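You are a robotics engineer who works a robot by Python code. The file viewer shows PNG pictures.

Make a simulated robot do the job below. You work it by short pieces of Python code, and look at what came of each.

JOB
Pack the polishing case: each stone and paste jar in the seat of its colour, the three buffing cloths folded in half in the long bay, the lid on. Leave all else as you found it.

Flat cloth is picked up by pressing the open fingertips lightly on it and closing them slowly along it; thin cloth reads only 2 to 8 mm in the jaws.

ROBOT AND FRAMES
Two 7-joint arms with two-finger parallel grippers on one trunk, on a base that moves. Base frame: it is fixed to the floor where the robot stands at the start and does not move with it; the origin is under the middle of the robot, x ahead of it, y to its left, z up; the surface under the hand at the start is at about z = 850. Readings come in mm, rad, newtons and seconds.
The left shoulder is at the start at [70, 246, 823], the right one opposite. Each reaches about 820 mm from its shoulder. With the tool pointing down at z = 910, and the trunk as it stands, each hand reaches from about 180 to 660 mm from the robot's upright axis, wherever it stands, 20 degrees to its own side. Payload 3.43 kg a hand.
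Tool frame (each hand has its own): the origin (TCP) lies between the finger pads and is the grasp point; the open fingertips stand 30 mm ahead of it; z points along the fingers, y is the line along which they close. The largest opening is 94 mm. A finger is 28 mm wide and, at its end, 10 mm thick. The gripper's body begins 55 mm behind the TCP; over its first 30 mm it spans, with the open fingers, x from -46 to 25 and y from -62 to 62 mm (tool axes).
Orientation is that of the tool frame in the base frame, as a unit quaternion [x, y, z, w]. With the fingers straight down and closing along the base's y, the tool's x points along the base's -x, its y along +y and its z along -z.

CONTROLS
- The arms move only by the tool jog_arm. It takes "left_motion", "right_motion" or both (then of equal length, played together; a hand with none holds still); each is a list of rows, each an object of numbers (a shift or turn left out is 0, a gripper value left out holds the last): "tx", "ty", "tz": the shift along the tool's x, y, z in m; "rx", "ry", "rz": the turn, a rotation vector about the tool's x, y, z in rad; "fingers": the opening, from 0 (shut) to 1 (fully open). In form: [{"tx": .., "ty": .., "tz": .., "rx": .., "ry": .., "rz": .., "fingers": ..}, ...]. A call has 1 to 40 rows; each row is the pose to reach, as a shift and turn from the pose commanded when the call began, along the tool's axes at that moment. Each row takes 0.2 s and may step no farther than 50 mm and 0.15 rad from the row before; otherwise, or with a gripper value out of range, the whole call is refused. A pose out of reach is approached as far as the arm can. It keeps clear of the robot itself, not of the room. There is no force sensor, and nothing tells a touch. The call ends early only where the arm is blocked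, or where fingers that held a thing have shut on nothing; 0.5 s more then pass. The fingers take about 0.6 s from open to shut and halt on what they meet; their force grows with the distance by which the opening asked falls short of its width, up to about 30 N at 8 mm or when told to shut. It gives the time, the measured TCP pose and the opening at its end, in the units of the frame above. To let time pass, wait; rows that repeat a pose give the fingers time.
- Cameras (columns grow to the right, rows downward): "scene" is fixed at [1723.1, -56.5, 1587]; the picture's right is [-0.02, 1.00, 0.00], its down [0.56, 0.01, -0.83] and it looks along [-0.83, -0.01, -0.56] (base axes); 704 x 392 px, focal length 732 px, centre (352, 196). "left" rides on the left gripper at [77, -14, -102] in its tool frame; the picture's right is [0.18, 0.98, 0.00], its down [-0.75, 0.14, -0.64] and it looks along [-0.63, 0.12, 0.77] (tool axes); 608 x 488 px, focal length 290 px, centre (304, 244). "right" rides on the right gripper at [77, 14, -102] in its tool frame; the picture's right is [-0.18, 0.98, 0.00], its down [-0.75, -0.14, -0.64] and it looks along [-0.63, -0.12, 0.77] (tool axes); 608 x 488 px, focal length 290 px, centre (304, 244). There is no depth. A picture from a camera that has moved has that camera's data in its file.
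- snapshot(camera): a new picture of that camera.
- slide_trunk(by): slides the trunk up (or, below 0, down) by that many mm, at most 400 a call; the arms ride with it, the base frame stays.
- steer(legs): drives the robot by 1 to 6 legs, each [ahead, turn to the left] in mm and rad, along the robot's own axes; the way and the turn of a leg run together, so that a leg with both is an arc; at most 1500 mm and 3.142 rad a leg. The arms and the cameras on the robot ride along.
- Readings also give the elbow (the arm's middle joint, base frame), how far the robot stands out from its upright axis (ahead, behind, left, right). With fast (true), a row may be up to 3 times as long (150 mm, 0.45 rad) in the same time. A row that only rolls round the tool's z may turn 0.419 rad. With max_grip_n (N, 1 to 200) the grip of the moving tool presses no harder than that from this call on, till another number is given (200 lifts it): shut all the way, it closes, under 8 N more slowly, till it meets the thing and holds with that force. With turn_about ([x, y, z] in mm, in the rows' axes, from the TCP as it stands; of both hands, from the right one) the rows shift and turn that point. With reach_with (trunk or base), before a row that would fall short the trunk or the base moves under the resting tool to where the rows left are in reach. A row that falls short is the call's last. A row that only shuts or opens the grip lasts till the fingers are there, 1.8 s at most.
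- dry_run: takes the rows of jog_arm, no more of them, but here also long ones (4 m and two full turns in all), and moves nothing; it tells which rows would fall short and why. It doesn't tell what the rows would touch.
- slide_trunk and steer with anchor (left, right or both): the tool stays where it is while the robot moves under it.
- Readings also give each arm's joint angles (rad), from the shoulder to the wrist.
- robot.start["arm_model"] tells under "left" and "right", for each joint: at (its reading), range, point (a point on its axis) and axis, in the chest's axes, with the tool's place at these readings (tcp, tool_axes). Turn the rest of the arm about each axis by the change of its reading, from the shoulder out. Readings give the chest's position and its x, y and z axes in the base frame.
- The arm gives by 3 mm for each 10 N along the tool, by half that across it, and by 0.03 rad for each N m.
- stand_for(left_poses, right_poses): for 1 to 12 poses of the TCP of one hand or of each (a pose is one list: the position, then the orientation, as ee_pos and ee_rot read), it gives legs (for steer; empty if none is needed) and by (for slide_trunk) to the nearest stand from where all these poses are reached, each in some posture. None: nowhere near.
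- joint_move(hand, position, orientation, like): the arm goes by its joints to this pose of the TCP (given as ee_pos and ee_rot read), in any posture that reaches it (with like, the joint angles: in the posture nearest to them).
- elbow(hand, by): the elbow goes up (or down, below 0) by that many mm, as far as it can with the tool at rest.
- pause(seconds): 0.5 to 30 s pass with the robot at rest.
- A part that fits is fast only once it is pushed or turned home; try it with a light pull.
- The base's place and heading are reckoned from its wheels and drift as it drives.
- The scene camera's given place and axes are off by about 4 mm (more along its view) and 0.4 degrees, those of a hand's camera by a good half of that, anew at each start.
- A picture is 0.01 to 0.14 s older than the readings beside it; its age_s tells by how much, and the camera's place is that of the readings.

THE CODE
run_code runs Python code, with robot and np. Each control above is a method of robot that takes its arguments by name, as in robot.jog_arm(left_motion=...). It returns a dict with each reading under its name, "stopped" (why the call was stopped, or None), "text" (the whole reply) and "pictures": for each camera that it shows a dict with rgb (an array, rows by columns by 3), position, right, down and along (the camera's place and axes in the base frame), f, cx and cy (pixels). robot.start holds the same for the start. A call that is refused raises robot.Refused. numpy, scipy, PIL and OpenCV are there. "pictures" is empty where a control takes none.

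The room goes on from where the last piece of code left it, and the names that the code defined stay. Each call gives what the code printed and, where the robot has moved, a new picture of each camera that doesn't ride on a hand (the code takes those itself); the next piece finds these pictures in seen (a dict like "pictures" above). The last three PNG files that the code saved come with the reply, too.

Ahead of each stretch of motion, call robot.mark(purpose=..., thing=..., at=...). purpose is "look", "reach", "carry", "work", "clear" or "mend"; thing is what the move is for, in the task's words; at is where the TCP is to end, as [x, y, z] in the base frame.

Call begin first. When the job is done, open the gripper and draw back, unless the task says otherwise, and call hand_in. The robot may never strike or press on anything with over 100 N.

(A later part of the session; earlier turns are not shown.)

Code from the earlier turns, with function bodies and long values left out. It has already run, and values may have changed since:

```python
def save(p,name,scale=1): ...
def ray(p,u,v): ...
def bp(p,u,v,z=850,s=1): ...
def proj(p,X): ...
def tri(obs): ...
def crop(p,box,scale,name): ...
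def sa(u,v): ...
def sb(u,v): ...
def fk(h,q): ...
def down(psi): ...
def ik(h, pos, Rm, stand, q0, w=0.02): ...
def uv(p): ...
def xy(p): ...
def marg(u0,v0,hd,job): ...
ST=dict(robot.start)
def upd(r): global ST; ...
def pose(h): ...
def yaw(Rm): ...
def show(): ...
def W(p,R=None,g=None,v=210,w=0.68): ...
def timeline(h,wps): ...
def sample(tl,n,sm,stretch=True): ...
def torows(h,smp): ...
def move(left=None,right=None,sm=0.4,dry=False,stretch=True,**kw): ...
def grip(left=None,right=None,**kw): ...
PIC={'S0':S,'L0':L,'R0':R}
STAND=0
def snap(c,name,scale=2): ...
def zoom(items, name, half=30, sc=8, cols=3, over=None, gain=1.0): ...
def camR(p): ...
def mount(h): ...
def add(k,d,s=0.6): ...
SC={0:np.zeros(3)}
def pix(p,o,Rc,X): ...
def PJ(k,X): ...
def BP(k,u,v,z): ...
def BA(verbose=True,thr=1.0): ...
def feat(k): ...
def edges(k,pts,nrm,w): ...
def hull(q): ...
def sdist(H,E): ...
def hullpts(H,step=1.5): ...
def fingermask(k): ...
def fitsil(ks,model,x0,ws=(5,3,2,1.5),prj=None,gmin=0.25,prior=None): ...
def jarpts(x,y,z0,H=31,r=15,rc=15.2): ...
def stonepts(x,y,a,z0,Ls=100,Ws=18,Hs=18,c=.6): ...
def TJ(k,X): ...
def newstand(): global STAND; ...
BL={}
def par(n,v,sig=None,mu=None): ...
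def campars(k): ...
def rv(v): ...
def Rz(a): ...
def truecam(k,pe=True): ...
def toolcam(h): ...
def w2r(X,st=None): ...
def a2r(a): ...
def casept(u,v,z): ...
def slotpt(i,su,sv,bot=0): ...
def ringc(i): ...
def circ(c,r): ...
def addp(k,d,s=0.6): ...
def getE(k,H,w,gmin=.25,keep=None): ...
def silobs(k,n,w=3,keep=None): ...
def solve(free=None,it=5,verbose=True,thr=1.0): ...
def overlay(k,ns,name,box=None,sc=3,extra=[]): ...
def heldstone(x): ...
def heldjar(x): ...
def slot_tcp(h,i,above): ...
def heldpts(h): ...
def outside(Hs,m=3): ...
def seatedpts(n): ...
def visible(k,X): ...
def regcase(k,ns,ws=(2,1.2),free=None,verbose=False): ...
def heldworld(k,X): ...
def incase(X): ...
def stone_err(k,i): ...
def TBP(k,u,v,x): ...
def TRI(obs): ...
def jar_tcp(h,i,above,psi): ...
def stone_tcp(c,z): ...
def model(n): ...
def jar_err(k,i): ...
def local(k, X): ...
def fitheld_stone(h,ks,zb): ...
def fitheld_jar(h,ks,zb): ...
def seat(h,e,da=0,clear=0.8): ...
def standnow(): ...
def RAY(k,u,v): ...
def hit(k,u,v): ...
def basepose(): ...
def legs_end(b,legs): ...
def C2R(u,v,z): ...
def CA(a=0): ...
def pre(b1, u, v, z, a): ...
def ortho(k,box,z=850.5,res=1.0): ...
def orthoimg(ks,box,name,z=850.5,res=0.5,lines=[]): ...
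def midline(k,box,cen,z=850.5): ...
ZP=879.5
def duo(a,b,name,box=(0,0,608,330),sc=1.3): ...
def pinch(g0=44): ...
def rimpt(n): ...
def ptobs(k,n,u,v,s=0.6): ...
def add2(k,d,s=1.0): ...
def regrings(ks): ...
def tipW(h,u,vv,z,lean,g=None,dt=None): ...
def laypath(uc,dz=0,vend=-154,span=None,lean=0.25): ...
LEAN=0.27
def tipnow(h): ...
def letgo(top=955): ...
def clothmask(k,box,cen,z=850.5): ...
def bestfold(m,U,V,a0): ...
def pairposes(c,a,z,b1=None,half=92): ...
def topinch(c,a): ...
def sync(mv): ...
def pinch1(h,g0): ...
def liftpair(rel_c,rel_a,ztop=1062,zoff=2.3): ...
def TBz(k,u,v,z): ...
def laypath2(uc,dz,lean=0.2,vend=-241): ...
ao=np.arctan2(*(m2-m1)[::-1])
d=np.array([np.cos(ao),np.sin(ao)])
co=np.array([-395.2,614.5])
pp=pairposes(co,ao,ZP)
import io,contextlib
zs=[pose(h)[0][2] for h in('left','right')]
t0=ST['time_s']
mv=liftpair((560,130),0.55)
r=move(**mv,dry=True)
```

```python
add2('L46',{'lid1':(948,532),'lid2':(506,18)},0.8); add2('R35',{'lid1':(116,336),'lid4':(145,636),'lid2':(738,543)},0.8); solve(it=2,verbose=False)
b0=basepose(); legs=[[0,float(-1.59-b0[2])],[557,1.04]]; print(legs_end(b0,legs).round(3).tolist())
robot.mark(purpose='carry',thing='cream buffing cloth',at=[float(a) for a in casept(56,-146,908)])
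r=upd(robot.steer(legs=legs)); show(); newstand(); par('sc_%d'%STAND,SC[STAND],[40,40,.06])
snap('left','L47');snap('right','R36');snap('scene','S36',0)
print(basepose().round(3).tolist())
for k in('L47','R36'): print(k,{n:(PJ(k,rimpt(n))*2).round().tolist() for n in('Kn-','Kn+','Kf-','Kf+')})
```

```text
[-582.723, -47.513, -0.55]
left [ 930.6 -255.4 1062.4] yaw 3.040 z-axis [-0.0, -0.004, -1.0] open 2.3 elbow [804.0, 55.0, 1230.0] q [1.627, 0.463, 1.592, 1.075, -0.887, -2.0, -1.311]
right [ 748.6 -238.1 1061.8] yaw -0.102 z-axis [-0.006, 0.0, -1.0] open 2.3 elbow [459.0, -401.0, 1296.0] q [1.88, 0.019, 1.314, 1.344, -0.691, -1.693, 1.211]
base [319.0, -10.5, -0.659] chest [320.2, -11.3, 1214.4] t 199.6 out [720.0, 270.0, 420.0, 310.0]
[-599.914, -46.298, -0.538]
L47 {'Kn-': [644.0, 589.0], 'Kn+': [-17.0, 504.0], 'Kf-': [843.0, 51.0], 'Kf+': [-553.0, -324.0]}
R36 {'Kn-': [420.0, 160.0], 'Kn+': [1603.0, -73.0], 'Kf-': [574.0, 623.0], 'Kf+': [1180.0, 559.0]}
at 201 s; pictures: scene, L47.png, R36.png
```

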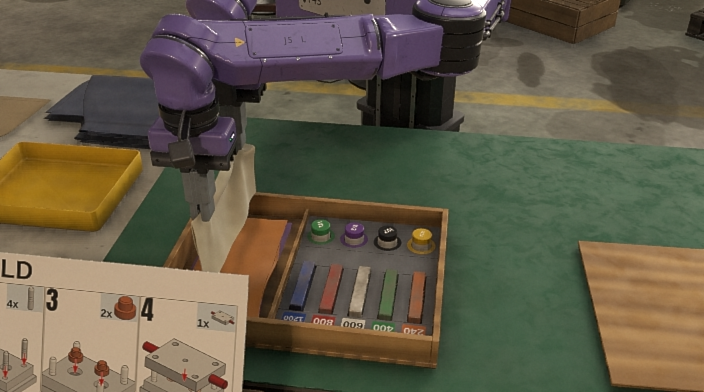

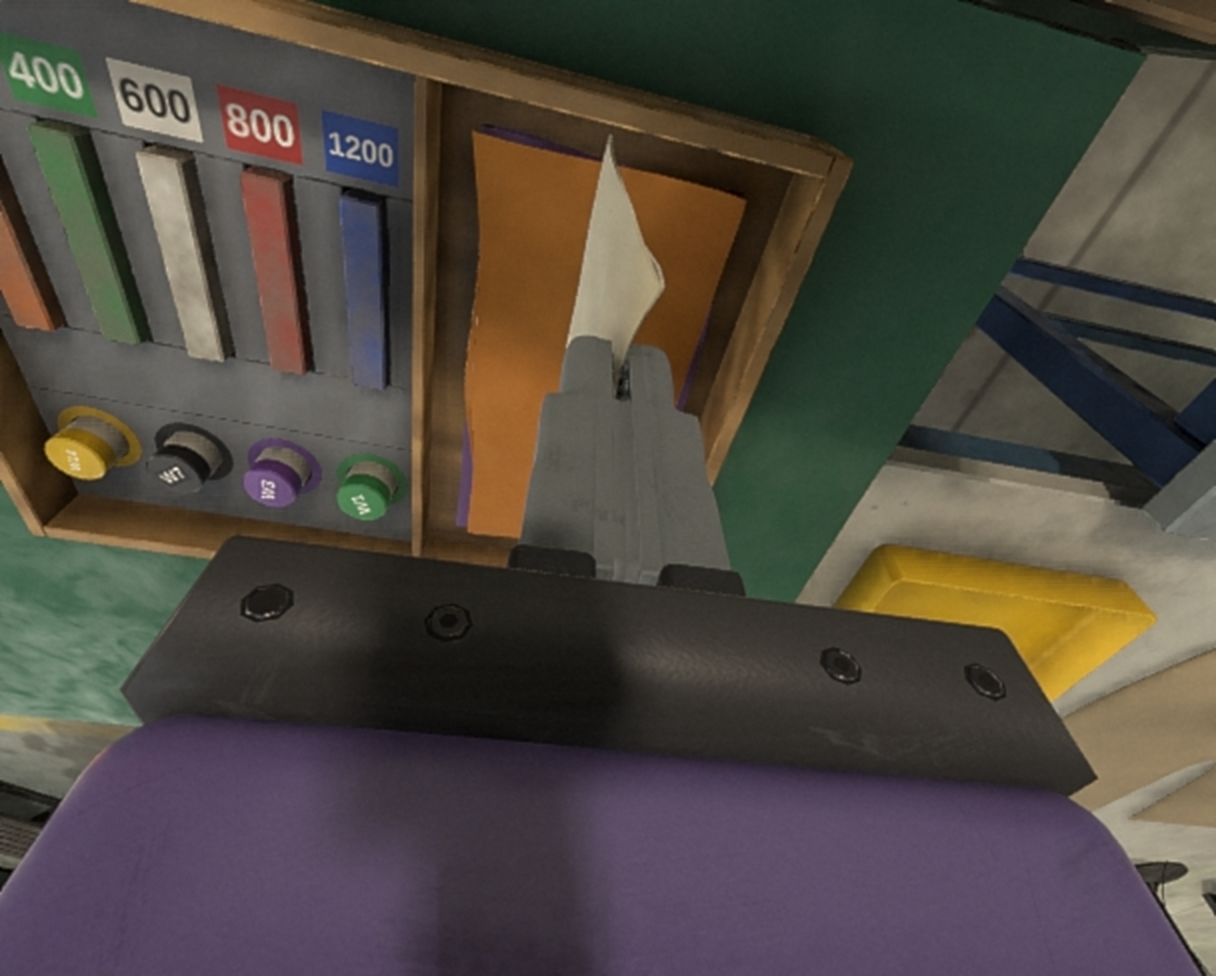

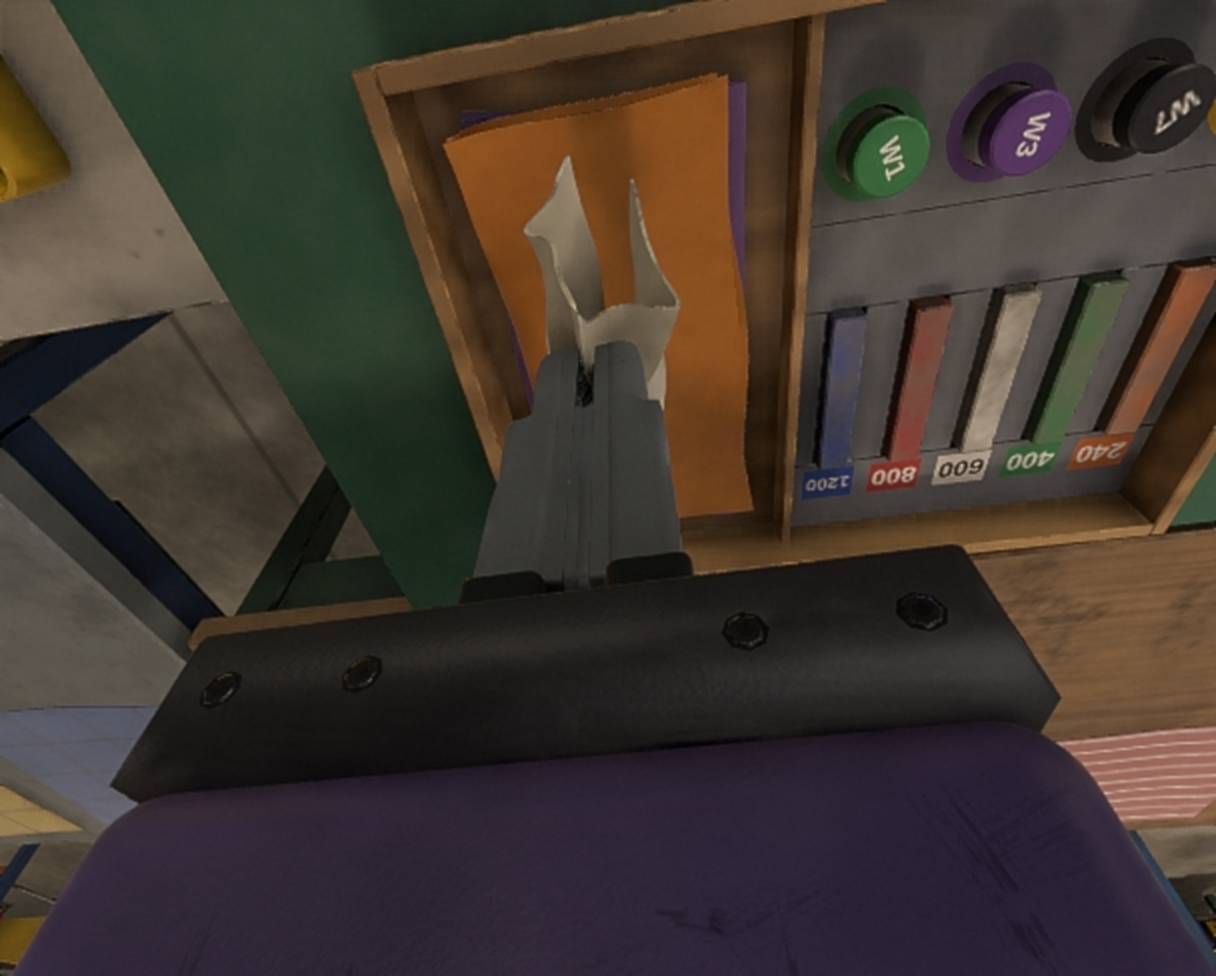

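```python
add2('L47',{'Kf-':(853,161),'Kn+':(33,536)},1.0); add2('R36',{'Kn-':(352,71),'Kf+':(1166,534)},1.0)
solve(free=['sc_8'],it=8,verbose=False); regrings(['L47','R36']); print(basepose().round(3).tolist(),tipnow('left'),tipnow('right'))
print({k:np.round(BL[k][0](),1).tolist() for k in[('L47','Kf-'),('L47','Kn+'),('R36','Kn-'),('R36','Kf+')]})
ov={'S36':[PJ('S36',np.array([ (lambda o,d:o+d*(z-o[2])/d[2])(*RAY(k,u,v)) for z in(900,960)])) for k,u,v in(('R36',569/2,156/2),('R36',632/2,179/2),('L47',610/2,134/2))]}
zoom([('S36',240,180),('S36',205,245)],'a.png',half=40,sc=9,cols=2,over=ov)
```

```text
[-572.408, -38.269, -0.521] [  67.  -197.  1032.4] [-115.8 -204.8 1031.8]
{('L47', 'Kf-'): [0.2, -0.2], ('L47', 'Kn+'): [-1.0, -0.1], ('R36', 'Kn-'): [0.1, 0.3], ('R36', 'Kf+'): [-0.6, 0.5]}
at 201 s; pictures: a.png
```

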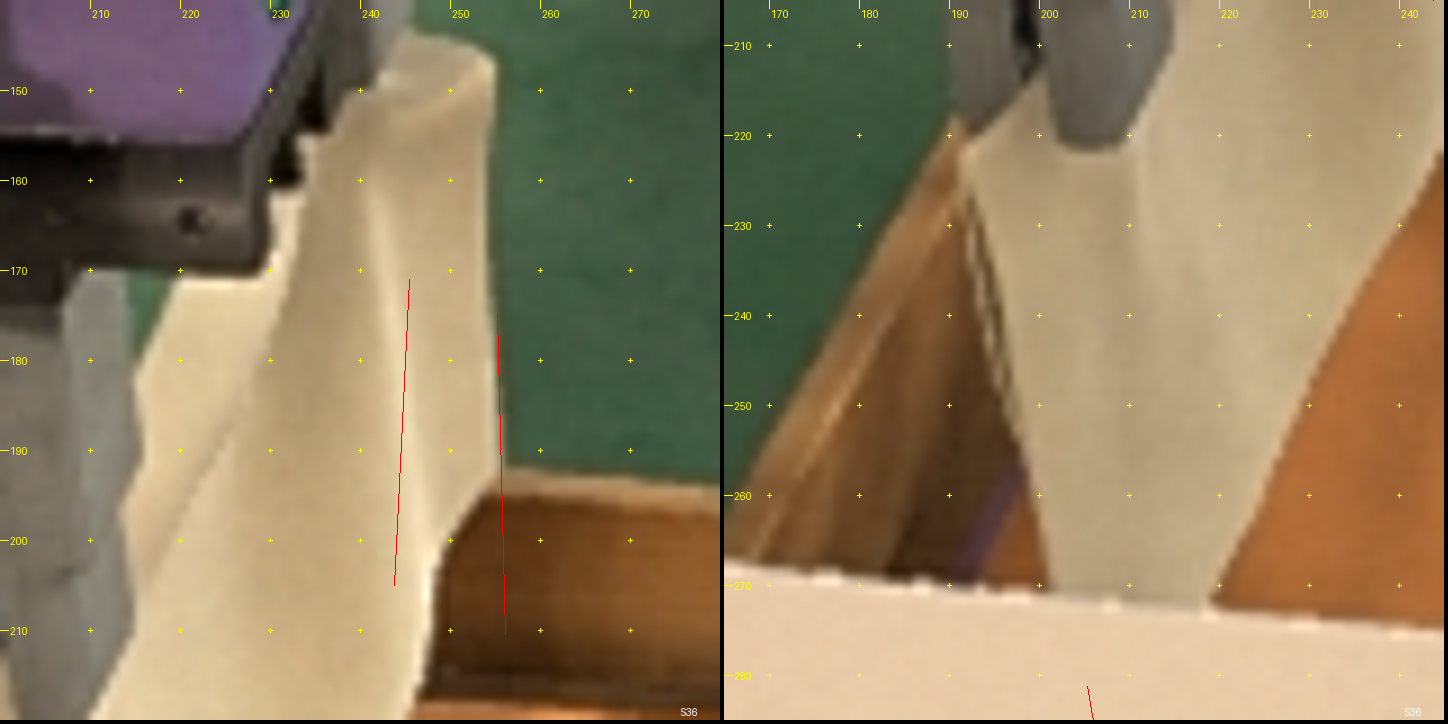

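```python
print([TBz('R36',u/2,v/2,130) for u,v in((569,156),(632,179))],TBz('L47',305,67,142))
def laypath3(uc,lean=0.27,vend=-153,zend=880):
    span=np.linalg.norm(pose('left')[0]-pose('right')[0]); out={}
    for h,u in(('left',uc+span/2),('right',uc-span/2)):
        out[h]=[tipW(h,u,-296,1025,0.12,dt=0.9),tipW(h,u,-300,988,0.14,dt=0.5),tipW(h,u,-250,968,0.2,dt=0.6),tipW(h,u,-212,942,0.25,dt=0.5),tipW(h,u,-180,914,lean,dt=0.55),tipW(h,u,vend,zend,lean,dt=0.65)]
    return out
lp=laypath3(-38)
l2={h:lp[h]+[tipW(h,u,-140,905,.22,dt=.6),tipW(h,u,-140,945,0,dt=.6)] for h,u in(('left',54),('right',-129))}
move(**l2,dry=True)
```

```text
[array([ 37.7,  -4. , 130. ]), array([ 26.4,  16.6, 130. ])] [ 39.5  -7.1 142. ]
DRY 27 every row is in reach
at 201 s; pictures: scene
```

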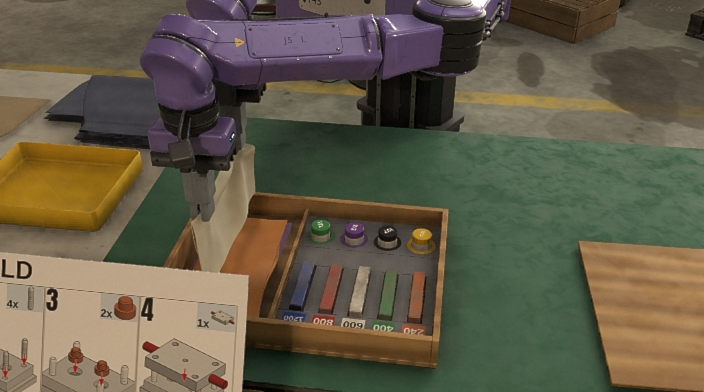

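```python
def laypath3(uc,lean=0.27,vend=-153,zend=880):
    span=np.linalg.norm(pose('left')[0]-pose('right')[0]); out={}
    for h,u in(('left',uc+span/2),('right',uc-span/2)):
        out[h]=[tipW(h,u,-302,1026,0.14,dt=1.0),tipW(h,u,-306,988,0.16,dt=0.5),tipW(h,u,-250,968,0.2,dt=0.7),tipW(h,u,-212,942,0.25,dt=0.5),tipW(h,u,-180,914,lean,dt=0.55),tipW(h,u,vend,zend,lean,dt=0.65)]
    return out
lp=laypath3(-36.5); r=move(**lp,dry=True); assert 'every row' in r['text']
move(**lp); show()
snap('left','L48',0);snap('right','R37',0);snap('scene','S37',0)
duo('L48','R37','a.png'); crop(PIC['S37'],(150,170,340,350),5,'b.png')
```

```text
DRY 22 every row is in reach
left [ 926.1 -202.1  908.6] yaw 3.004 z-axis [-0.04, -0.26, -0.965] open 2.3 elbow [811.0, 153.0, 1156.0] q [1.3, 0.789, 1.614, 1.398, -1.225, -1.363, -1.651]
right [ 745.4 -177.2  909. ] yaw -0.141 z-axis [-0.034, -0.262, -0.965] open 2.3 elbow [508.0, -315.0, 1227.0] q [1.67, -0.339, 1.07, 1.164, -0.948, -1.597, 1.422]
base [319.0, -10.5, -0.659] chest [320.2, -11.4, 1214.7] t 206.3 out [670.0, 270.0, 500.0, 320.0]
at 206 s; pictures: scene, a.png, b.png
```

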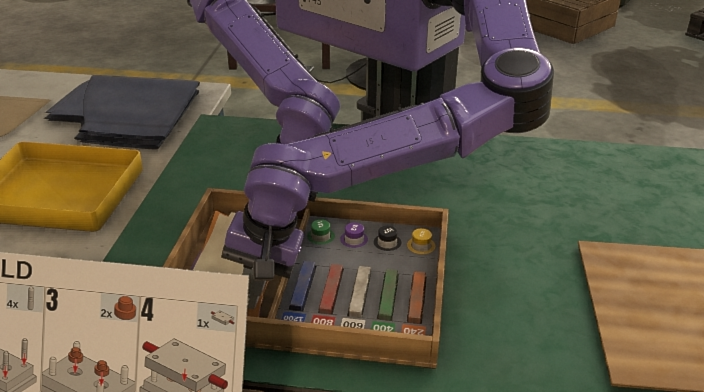

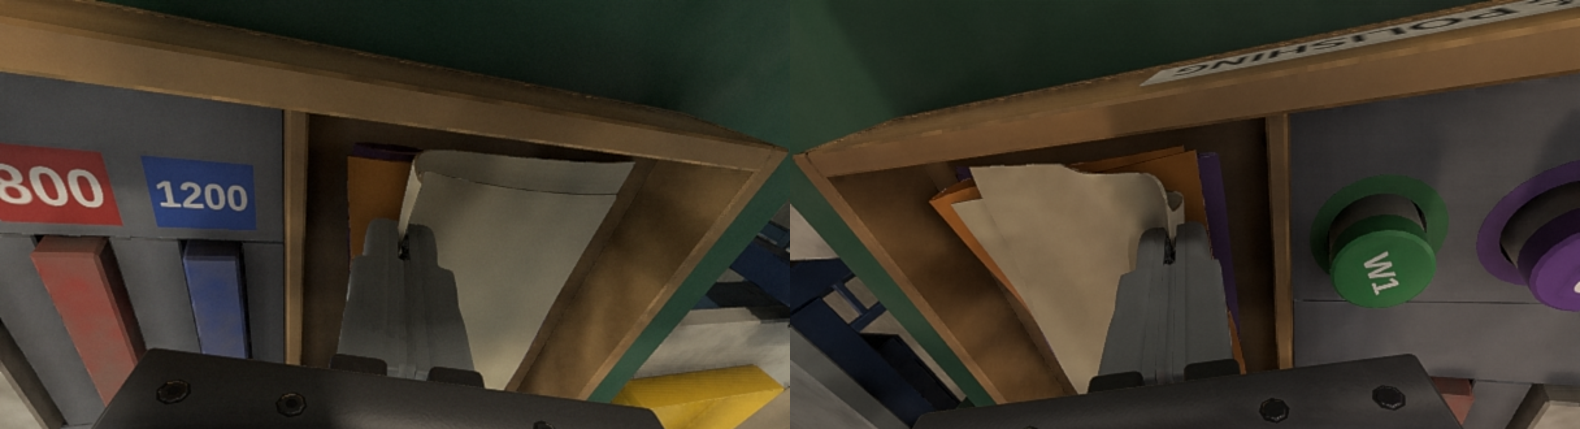

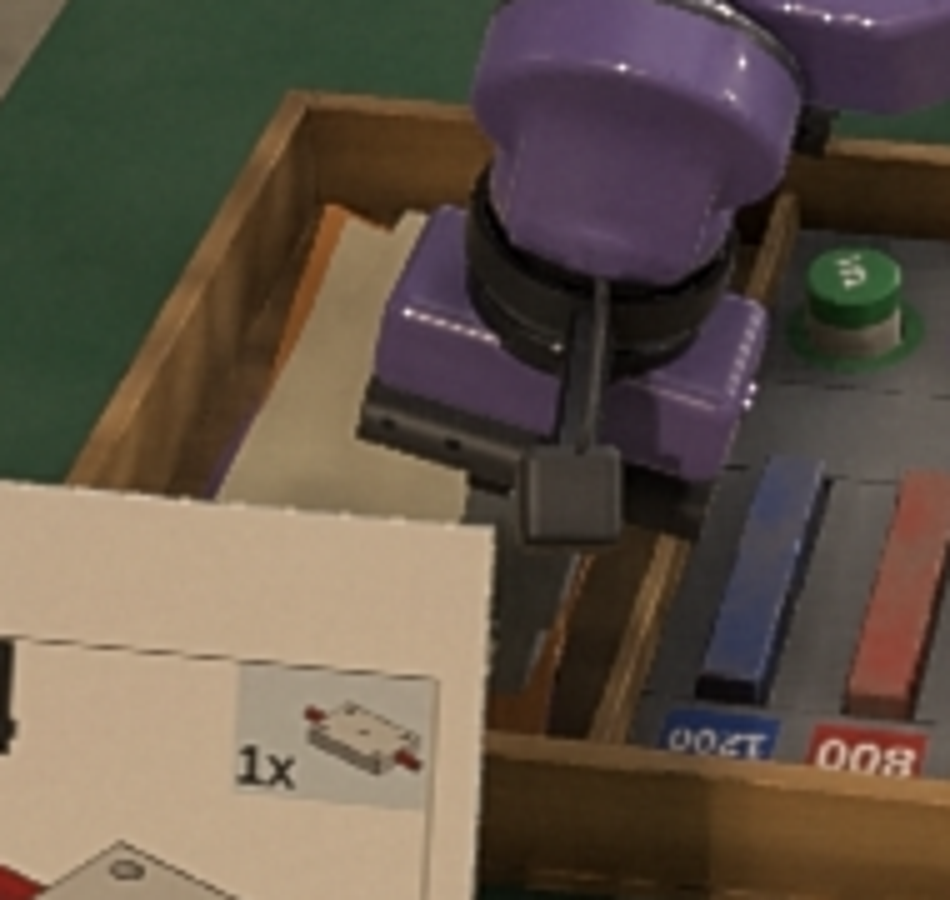

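```python
print('far bottom/top',incase(BP('L48',636/1.3,162/1.3,869)),incase(BP('L48',615/1.3,196/1.3,871)))
print('near top',TRI([('R37',(970-790)/1.3,167/1.3),('S37',150+405/5,170+210/5)]),'near bottom',TRI([('R37',(952-790)/1.3,204/1.3),('S37',150+350/5,170+217/5)]))
print(incase(TRI([('R37',(970-790)/1.3,167/1.3),('S37',150+405/5,170+210/5)])[0]),incase(TRI([('R37',(952-790)/1.3,204/1.3),('S37',150+350/5,170+217/5)])[0]),tipnow('left'),tipnow('right'))
zoom([('R37',225,160),('L48',395,160)],'a.png',half=110,sc=3,cols=2)
```

```text
far bottom/top [  96.5 -257.8  869. ] [  81.8 -254.7  871. ]
near top (array([ 712. , -265.1,  869.6]), [0.6, 0.6]) near bottom (array([ 723. , -281.7,  874.7]), [0.1, 0.1])
[-166.5 -242.8  869.6] [-153.3 -257.7  874.7] [  55.1 -152.6  879.7] [-127.1 -152.8  880.1]
at 206 s; pictures: a.png
```

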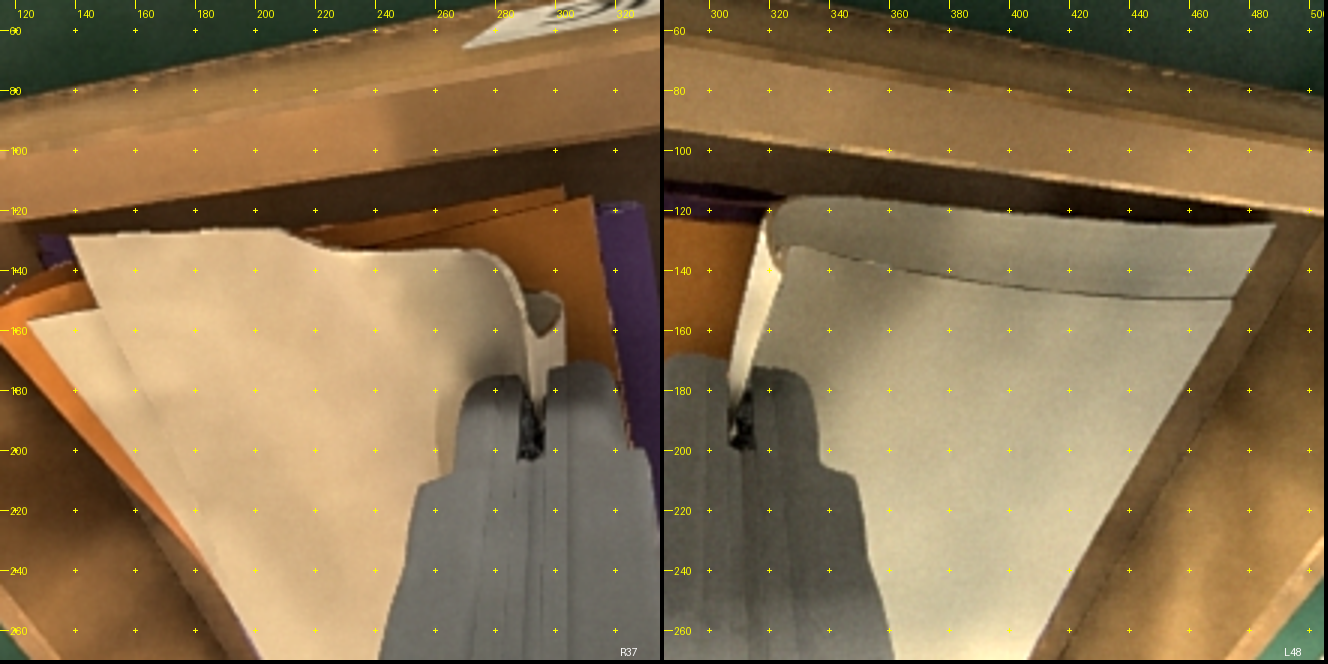

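```python
out={}
for h in('left','right'):
    u,v,z=tipnow(h)
    out[h]=[tipW(h,u,v+1,z+1,LEAN,22,dt=0.6),tipW(h,u,v+11,z+24,LEAN*.8,24,dt=0.6),tipW(h,u,v+6,925,0.05,34,dt=0.4),tipW(h,u,v,945,0,40,dt=0.3)]
robot.mark(purpose='clear',thing='cream buffing cloth',at=[float(a) for a in casept(55,-152,975)])
move(**out); show()
snap('left','L49',0);snap('right','R38',0);snap('scene','S38',0)
duo('L49','R38','a.png'); orthoimg(['L49','R38','S38'],(-195,125,-295,-95),'b.png',z=871,res=0.4); crop(PIC['S38'],(150,170,340,350),5,'c.png')
```

```text
left [ 924.1 -209.7  975.2] yaw 3.002 z-axis [0.004, -0.004, -1.0] open 39.3 elbow [815.0, 107.0, 1196.0] q [1.501, 0.644, 1.536, 1.311, -1.052, -1.782, -1.4]
right [ 743.8 -185.1  974.7] yaw -0.134 z-axis [-0.002, -0.006, -1.0] open 38.6 elbow [483.0, -376.0, 1253.0] q [1.74, -0.103, 1.244, 1.344, -0.874, -1.529, 1.307]
base [319.0, -10.4, -0.659] chest [320.2, -11.4, 1214.6] t 209.3 out [680.0, 270.0, 460.0, 310.0]
at 209 s; pictures: scene, a.png, b.png, c.png
```

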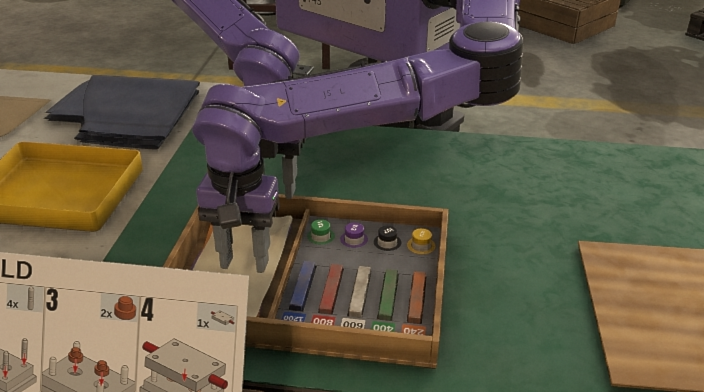

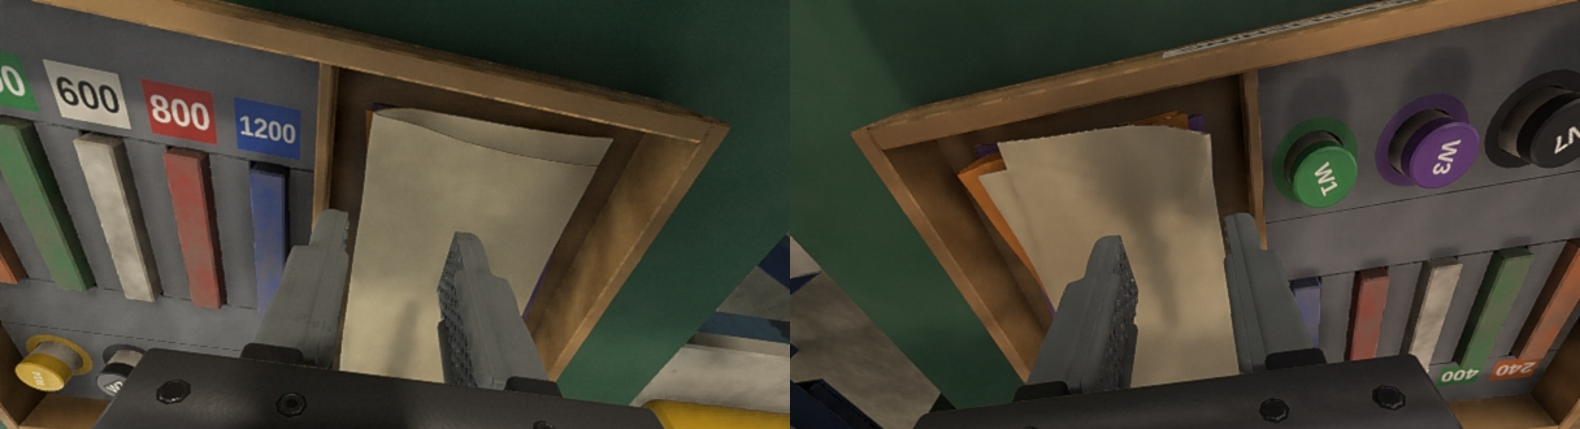

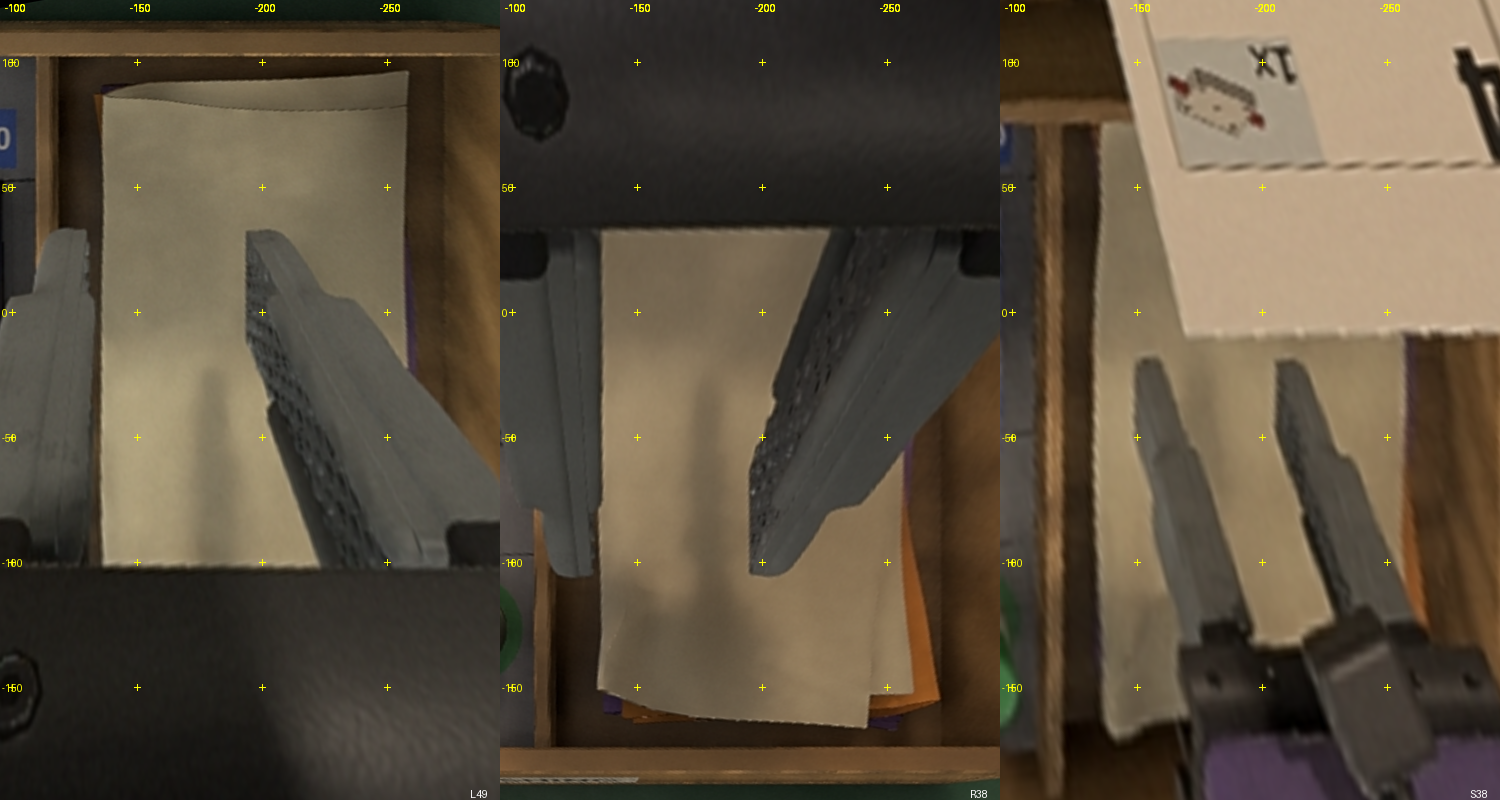

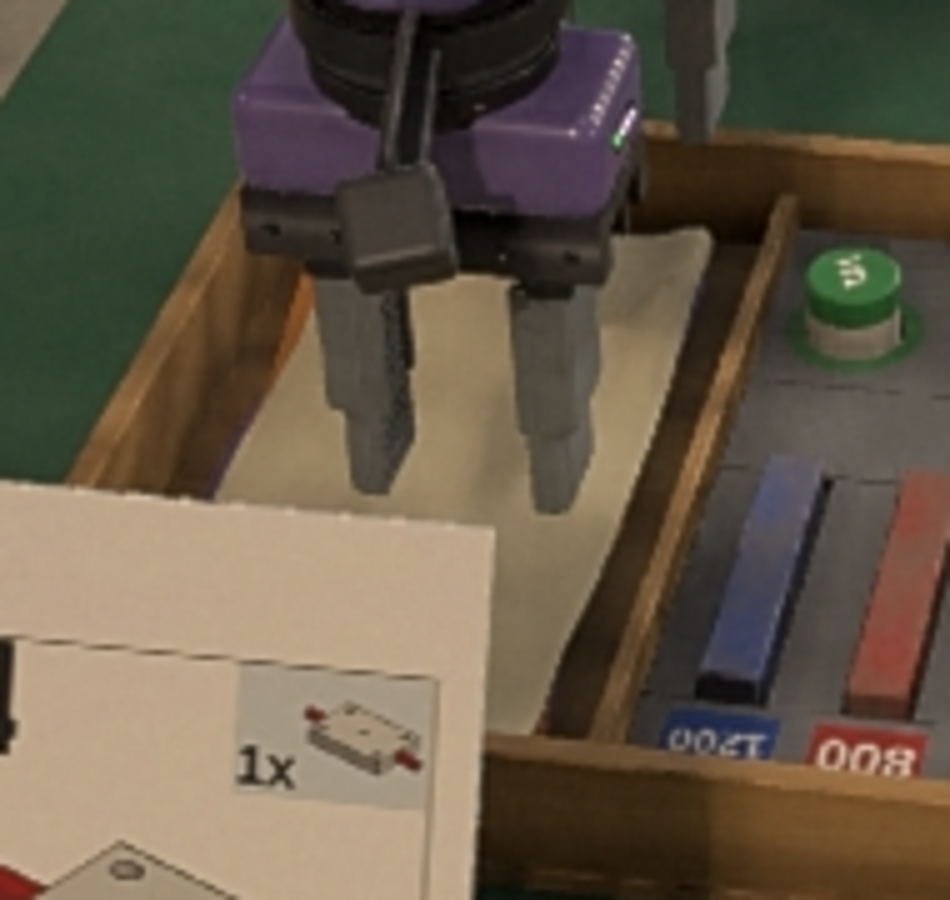

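```python
zoom([('R38',305,115),('S38',280,225)],'a.png',half=36,sc=10,cols=2,over={'R38':[PJ('R38',np.array([(lambda o,d:o+d*(z-o[2])/d[2])(*RAY('S38',u,v)) for z in(865,870,875,880,885)])) for u,v in((289.5,215.5),(292,217.5),(275,217.5))]})
for u,v in((289.5,215.5),(292,217.5),(275,217.5)): print([PJ('R38',(lambda o,d:o+d*(z-o[2])/d[2])(*RAY('S38',u,v))).round(1).tolist() for z in(865,870,875,880,885)])
```

```text
[[297.8, 55.6], [302.7, 69.1], [307.5, 82.6], [312.3, 96.0], [317.1, 109.4]]
[[308.0, 63.1], [312.6, 76.4], [317.3, 89.6], [322.0, 102.8], [326.6, 116.0]]
[[265.9, 80.2], [270.8, 92.9], [275.7, 105.6], [280.5, 118.2], [285.4, 130.8]]
at 209 s; pictures: a.png
```

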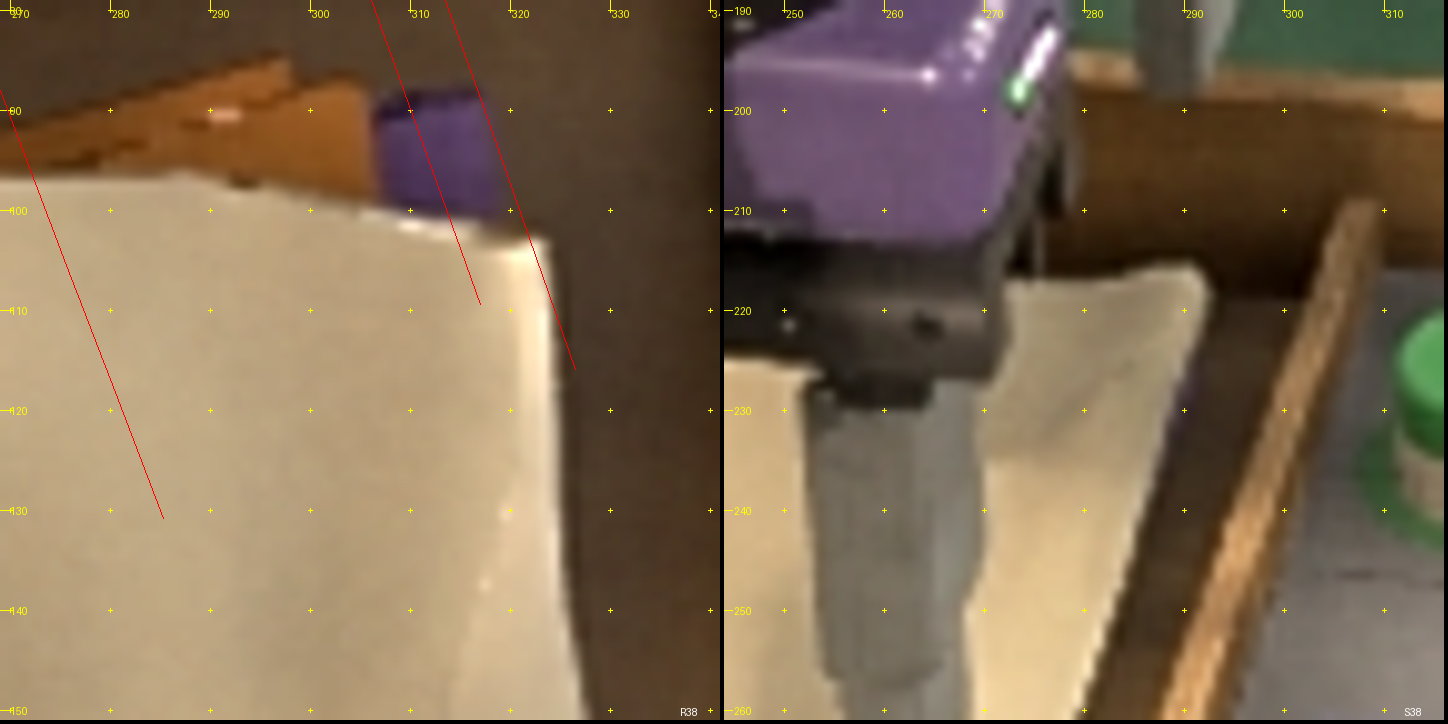

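```python
robot.mark(purpose='work',thing='cream buffing cloth',at=[float(a) for a in casept(-135,-161,902)])
h='right'
w=[tipW(h,-138,-143,893,0,0,dt=0.8),tipW(h,-138,-143,872,0,0,dt=0.6),tipW(h,-138,-143,871.8,0,0,dt=0.2),tipW(h,-135,-161,871.8,0,0,dt=0.7),tipW(h,-135,-161,871.8,0,0,dt=0.2),tipW(h,-133,-161,900,0,0,dt=0.5),tipW(h,-130,-165,945,0,30,dt=0.5)]
r=move(right=w,dry=True); assert 'every row' in r['text']; move(right=w); show()
snap('left','L50',0);snap('right','R39',0);snap('scene','S39',0)
duo('L50','R39','a.png'); orthoimg(['L50','R39','S39'],(-195,125,-295,-95),'b.png',z=871,res=0.4); crop(PIC['S39'],(150,170,340,350),5,'c.png')
```

```text
DRY 20 every row is in reach
left [ 924.4 -209.8  975. ] yaw 3.002 z-axis [0.004, -0.004, -1.0] open 39.3 elbow [815.0, 107.0, 1196.0] q [1.501, 0.644, 1.536, 1.311, -1.052, -1.784, -1.4]
right [ 740.  -197.2  974.9] yaw -0.138 z-axis [0.001, 0.008, -1.0] open 30.2 elbow [477.0, -388.0, 1255.0] q [1.747, -0.059, 1.241, 1.379, -0.878, -1.513, 1.29]
base [319.0, -10.5, -0.659] chest [320.2, -11.5, 1213.8] t 213.7 out [680.0, 270.0, 460.0, 310.0]
at 214 s; pictures: scene, a.png, b.png, c.png
```

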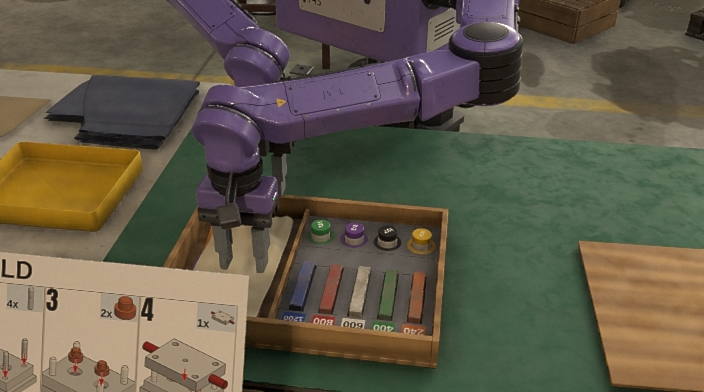

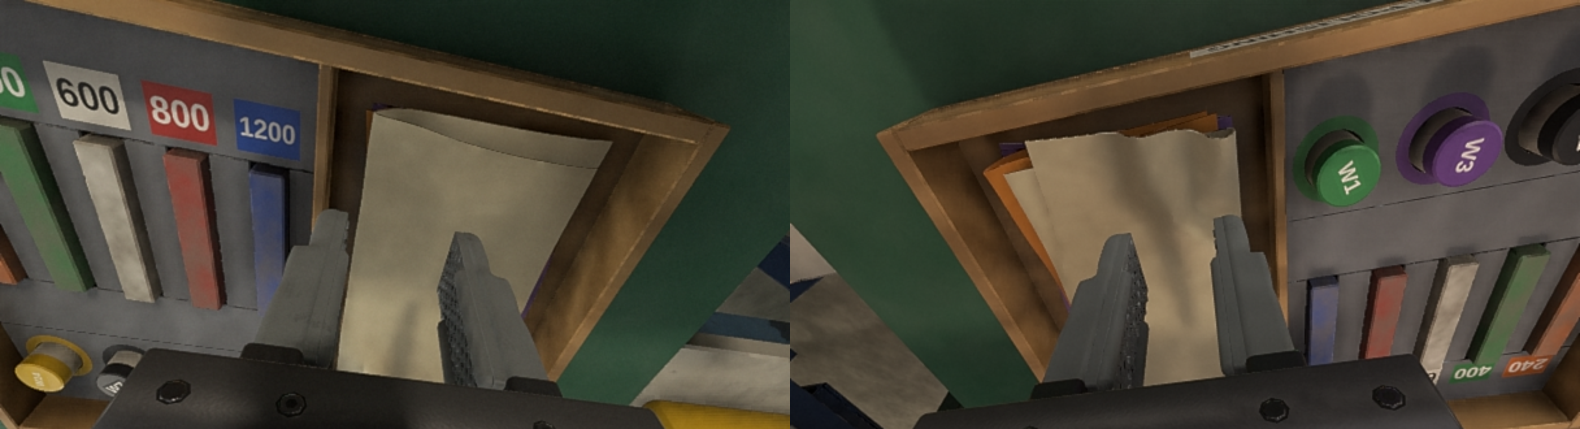

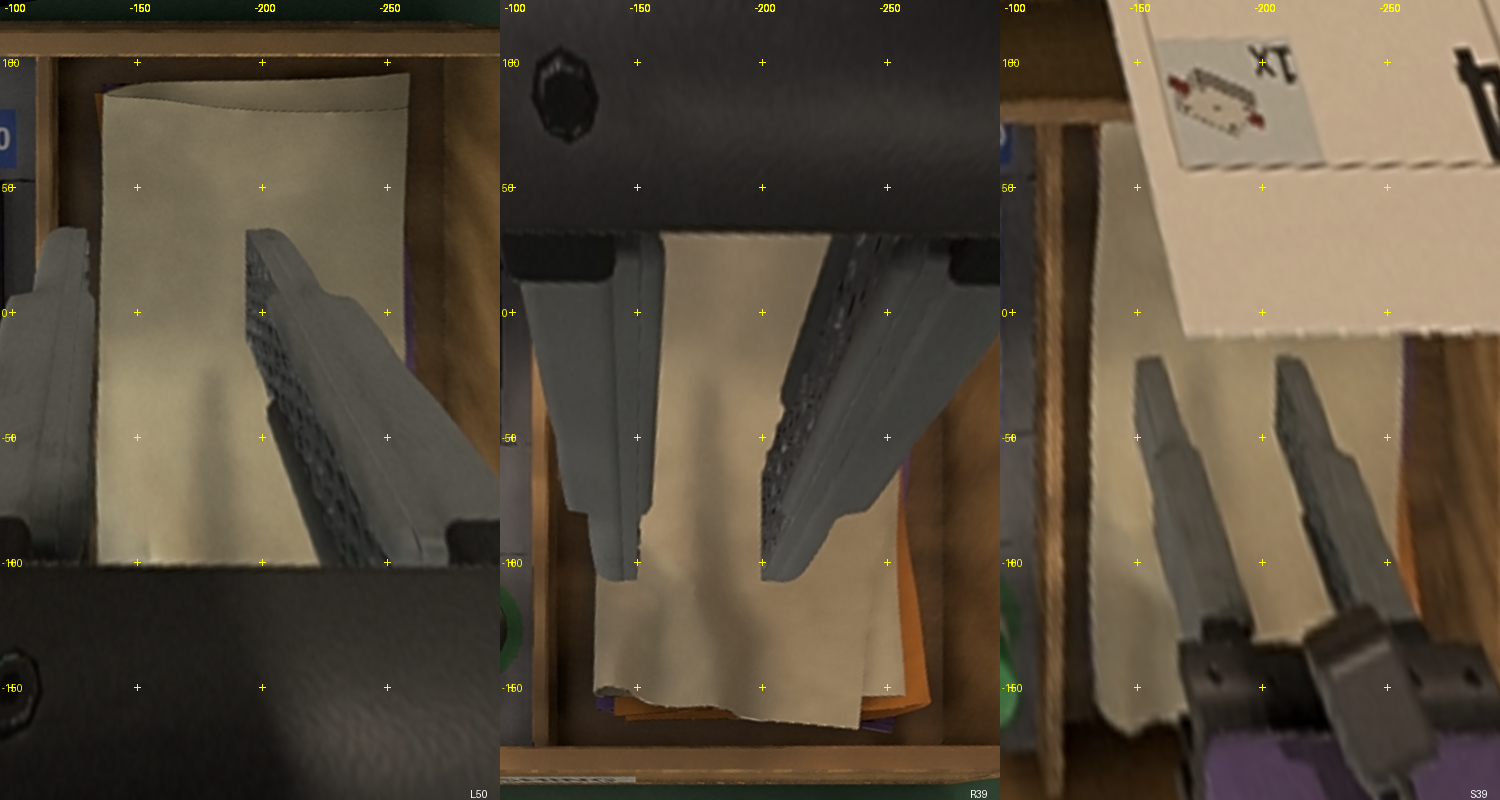

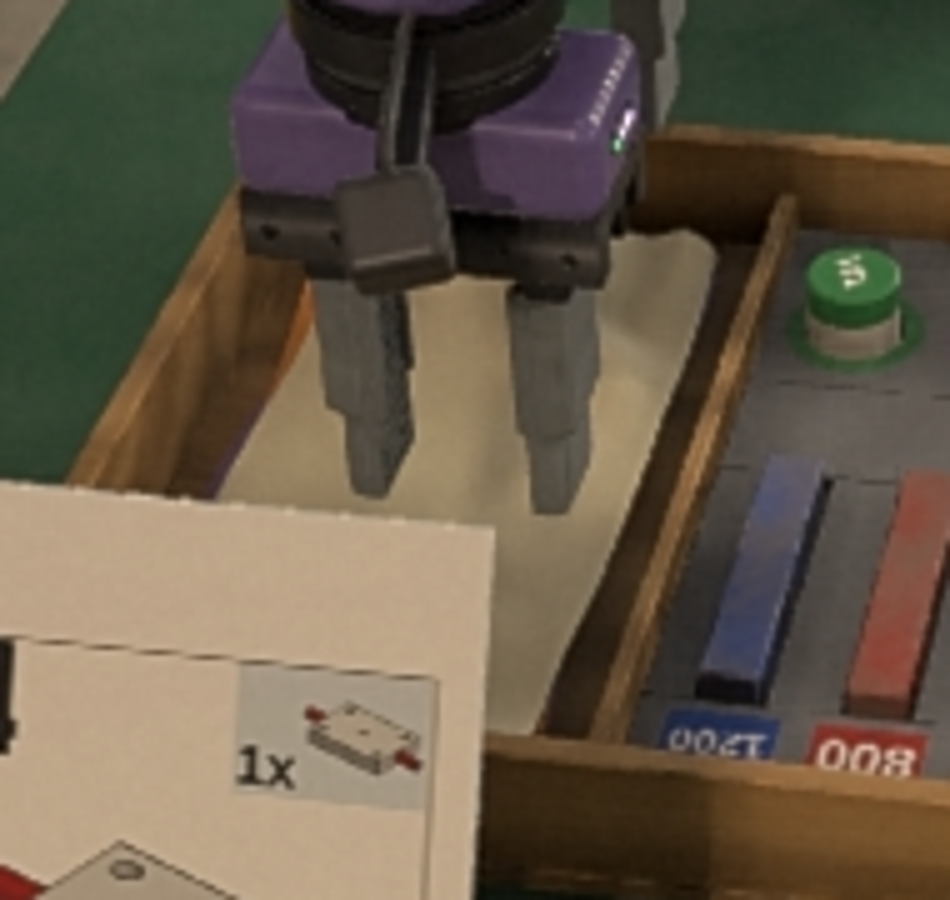

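```python
robot.mark(purpose='mend',thing='cream buffing cloth',at=[float(a) for a in casept(-133,-229,902)])
h='right'
w=[tipW(h,-142,-212,890,0,0,dt=0.8),tipW(h,-142,-212,872.2,0,0,dt=0.6),tipW(h,-142,-212,872.2,0,0,dt=0.2),tipW(h,-138,-220,872.2,0,0,dt=0.5)]
move(right=w); print(tipnow('right'))
snap('left','L51',0);snap('right','R40',0);snap('scene','S40',0)
orthoimg(['R39','R40','S40'],(-195,-60,-295,-95),'b.png',z=871,res=0.4); duo('L51','R40','a.png')
```

```text
[-138.  -219.7  872.5]
at 217 s; pictures: scene, b.png, a.png
```

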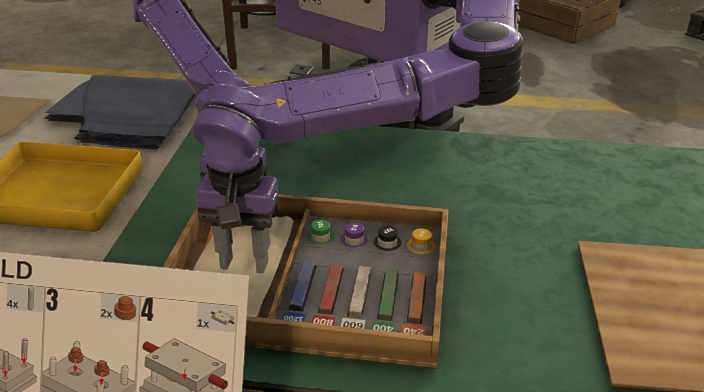

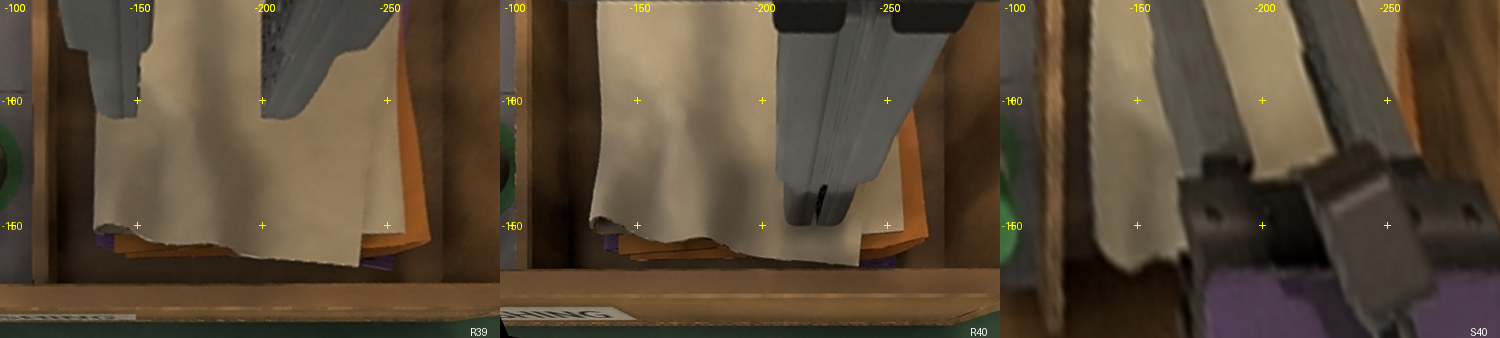

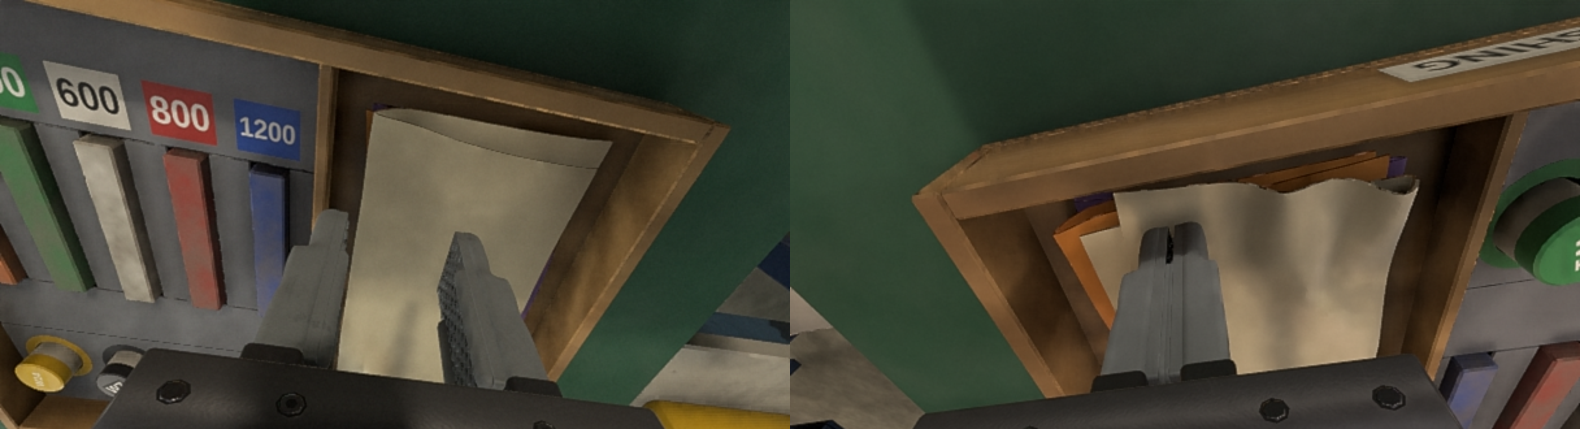

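```python
w=[tipW(h,-138,-219.7,871.3,0,0,dt=0.3),tipW(h,-134.5,-226.5,871.3,0,0,dt=0.5)]
move(right=w,sm=0.2); print(tipnow('right'))
snap('left','L52',0);snap('right','R41',0);snap('scene','S41',0)
orthoimg(['R40','R41','S41'],(-195,-60,-295,-95),'b.png',z=871,res=0.4); duo('L52','R41','a.png')
```

```text
[-134.1 -226.6  871.4]
at 218 s; pictures: scene, b.png, a.png
```

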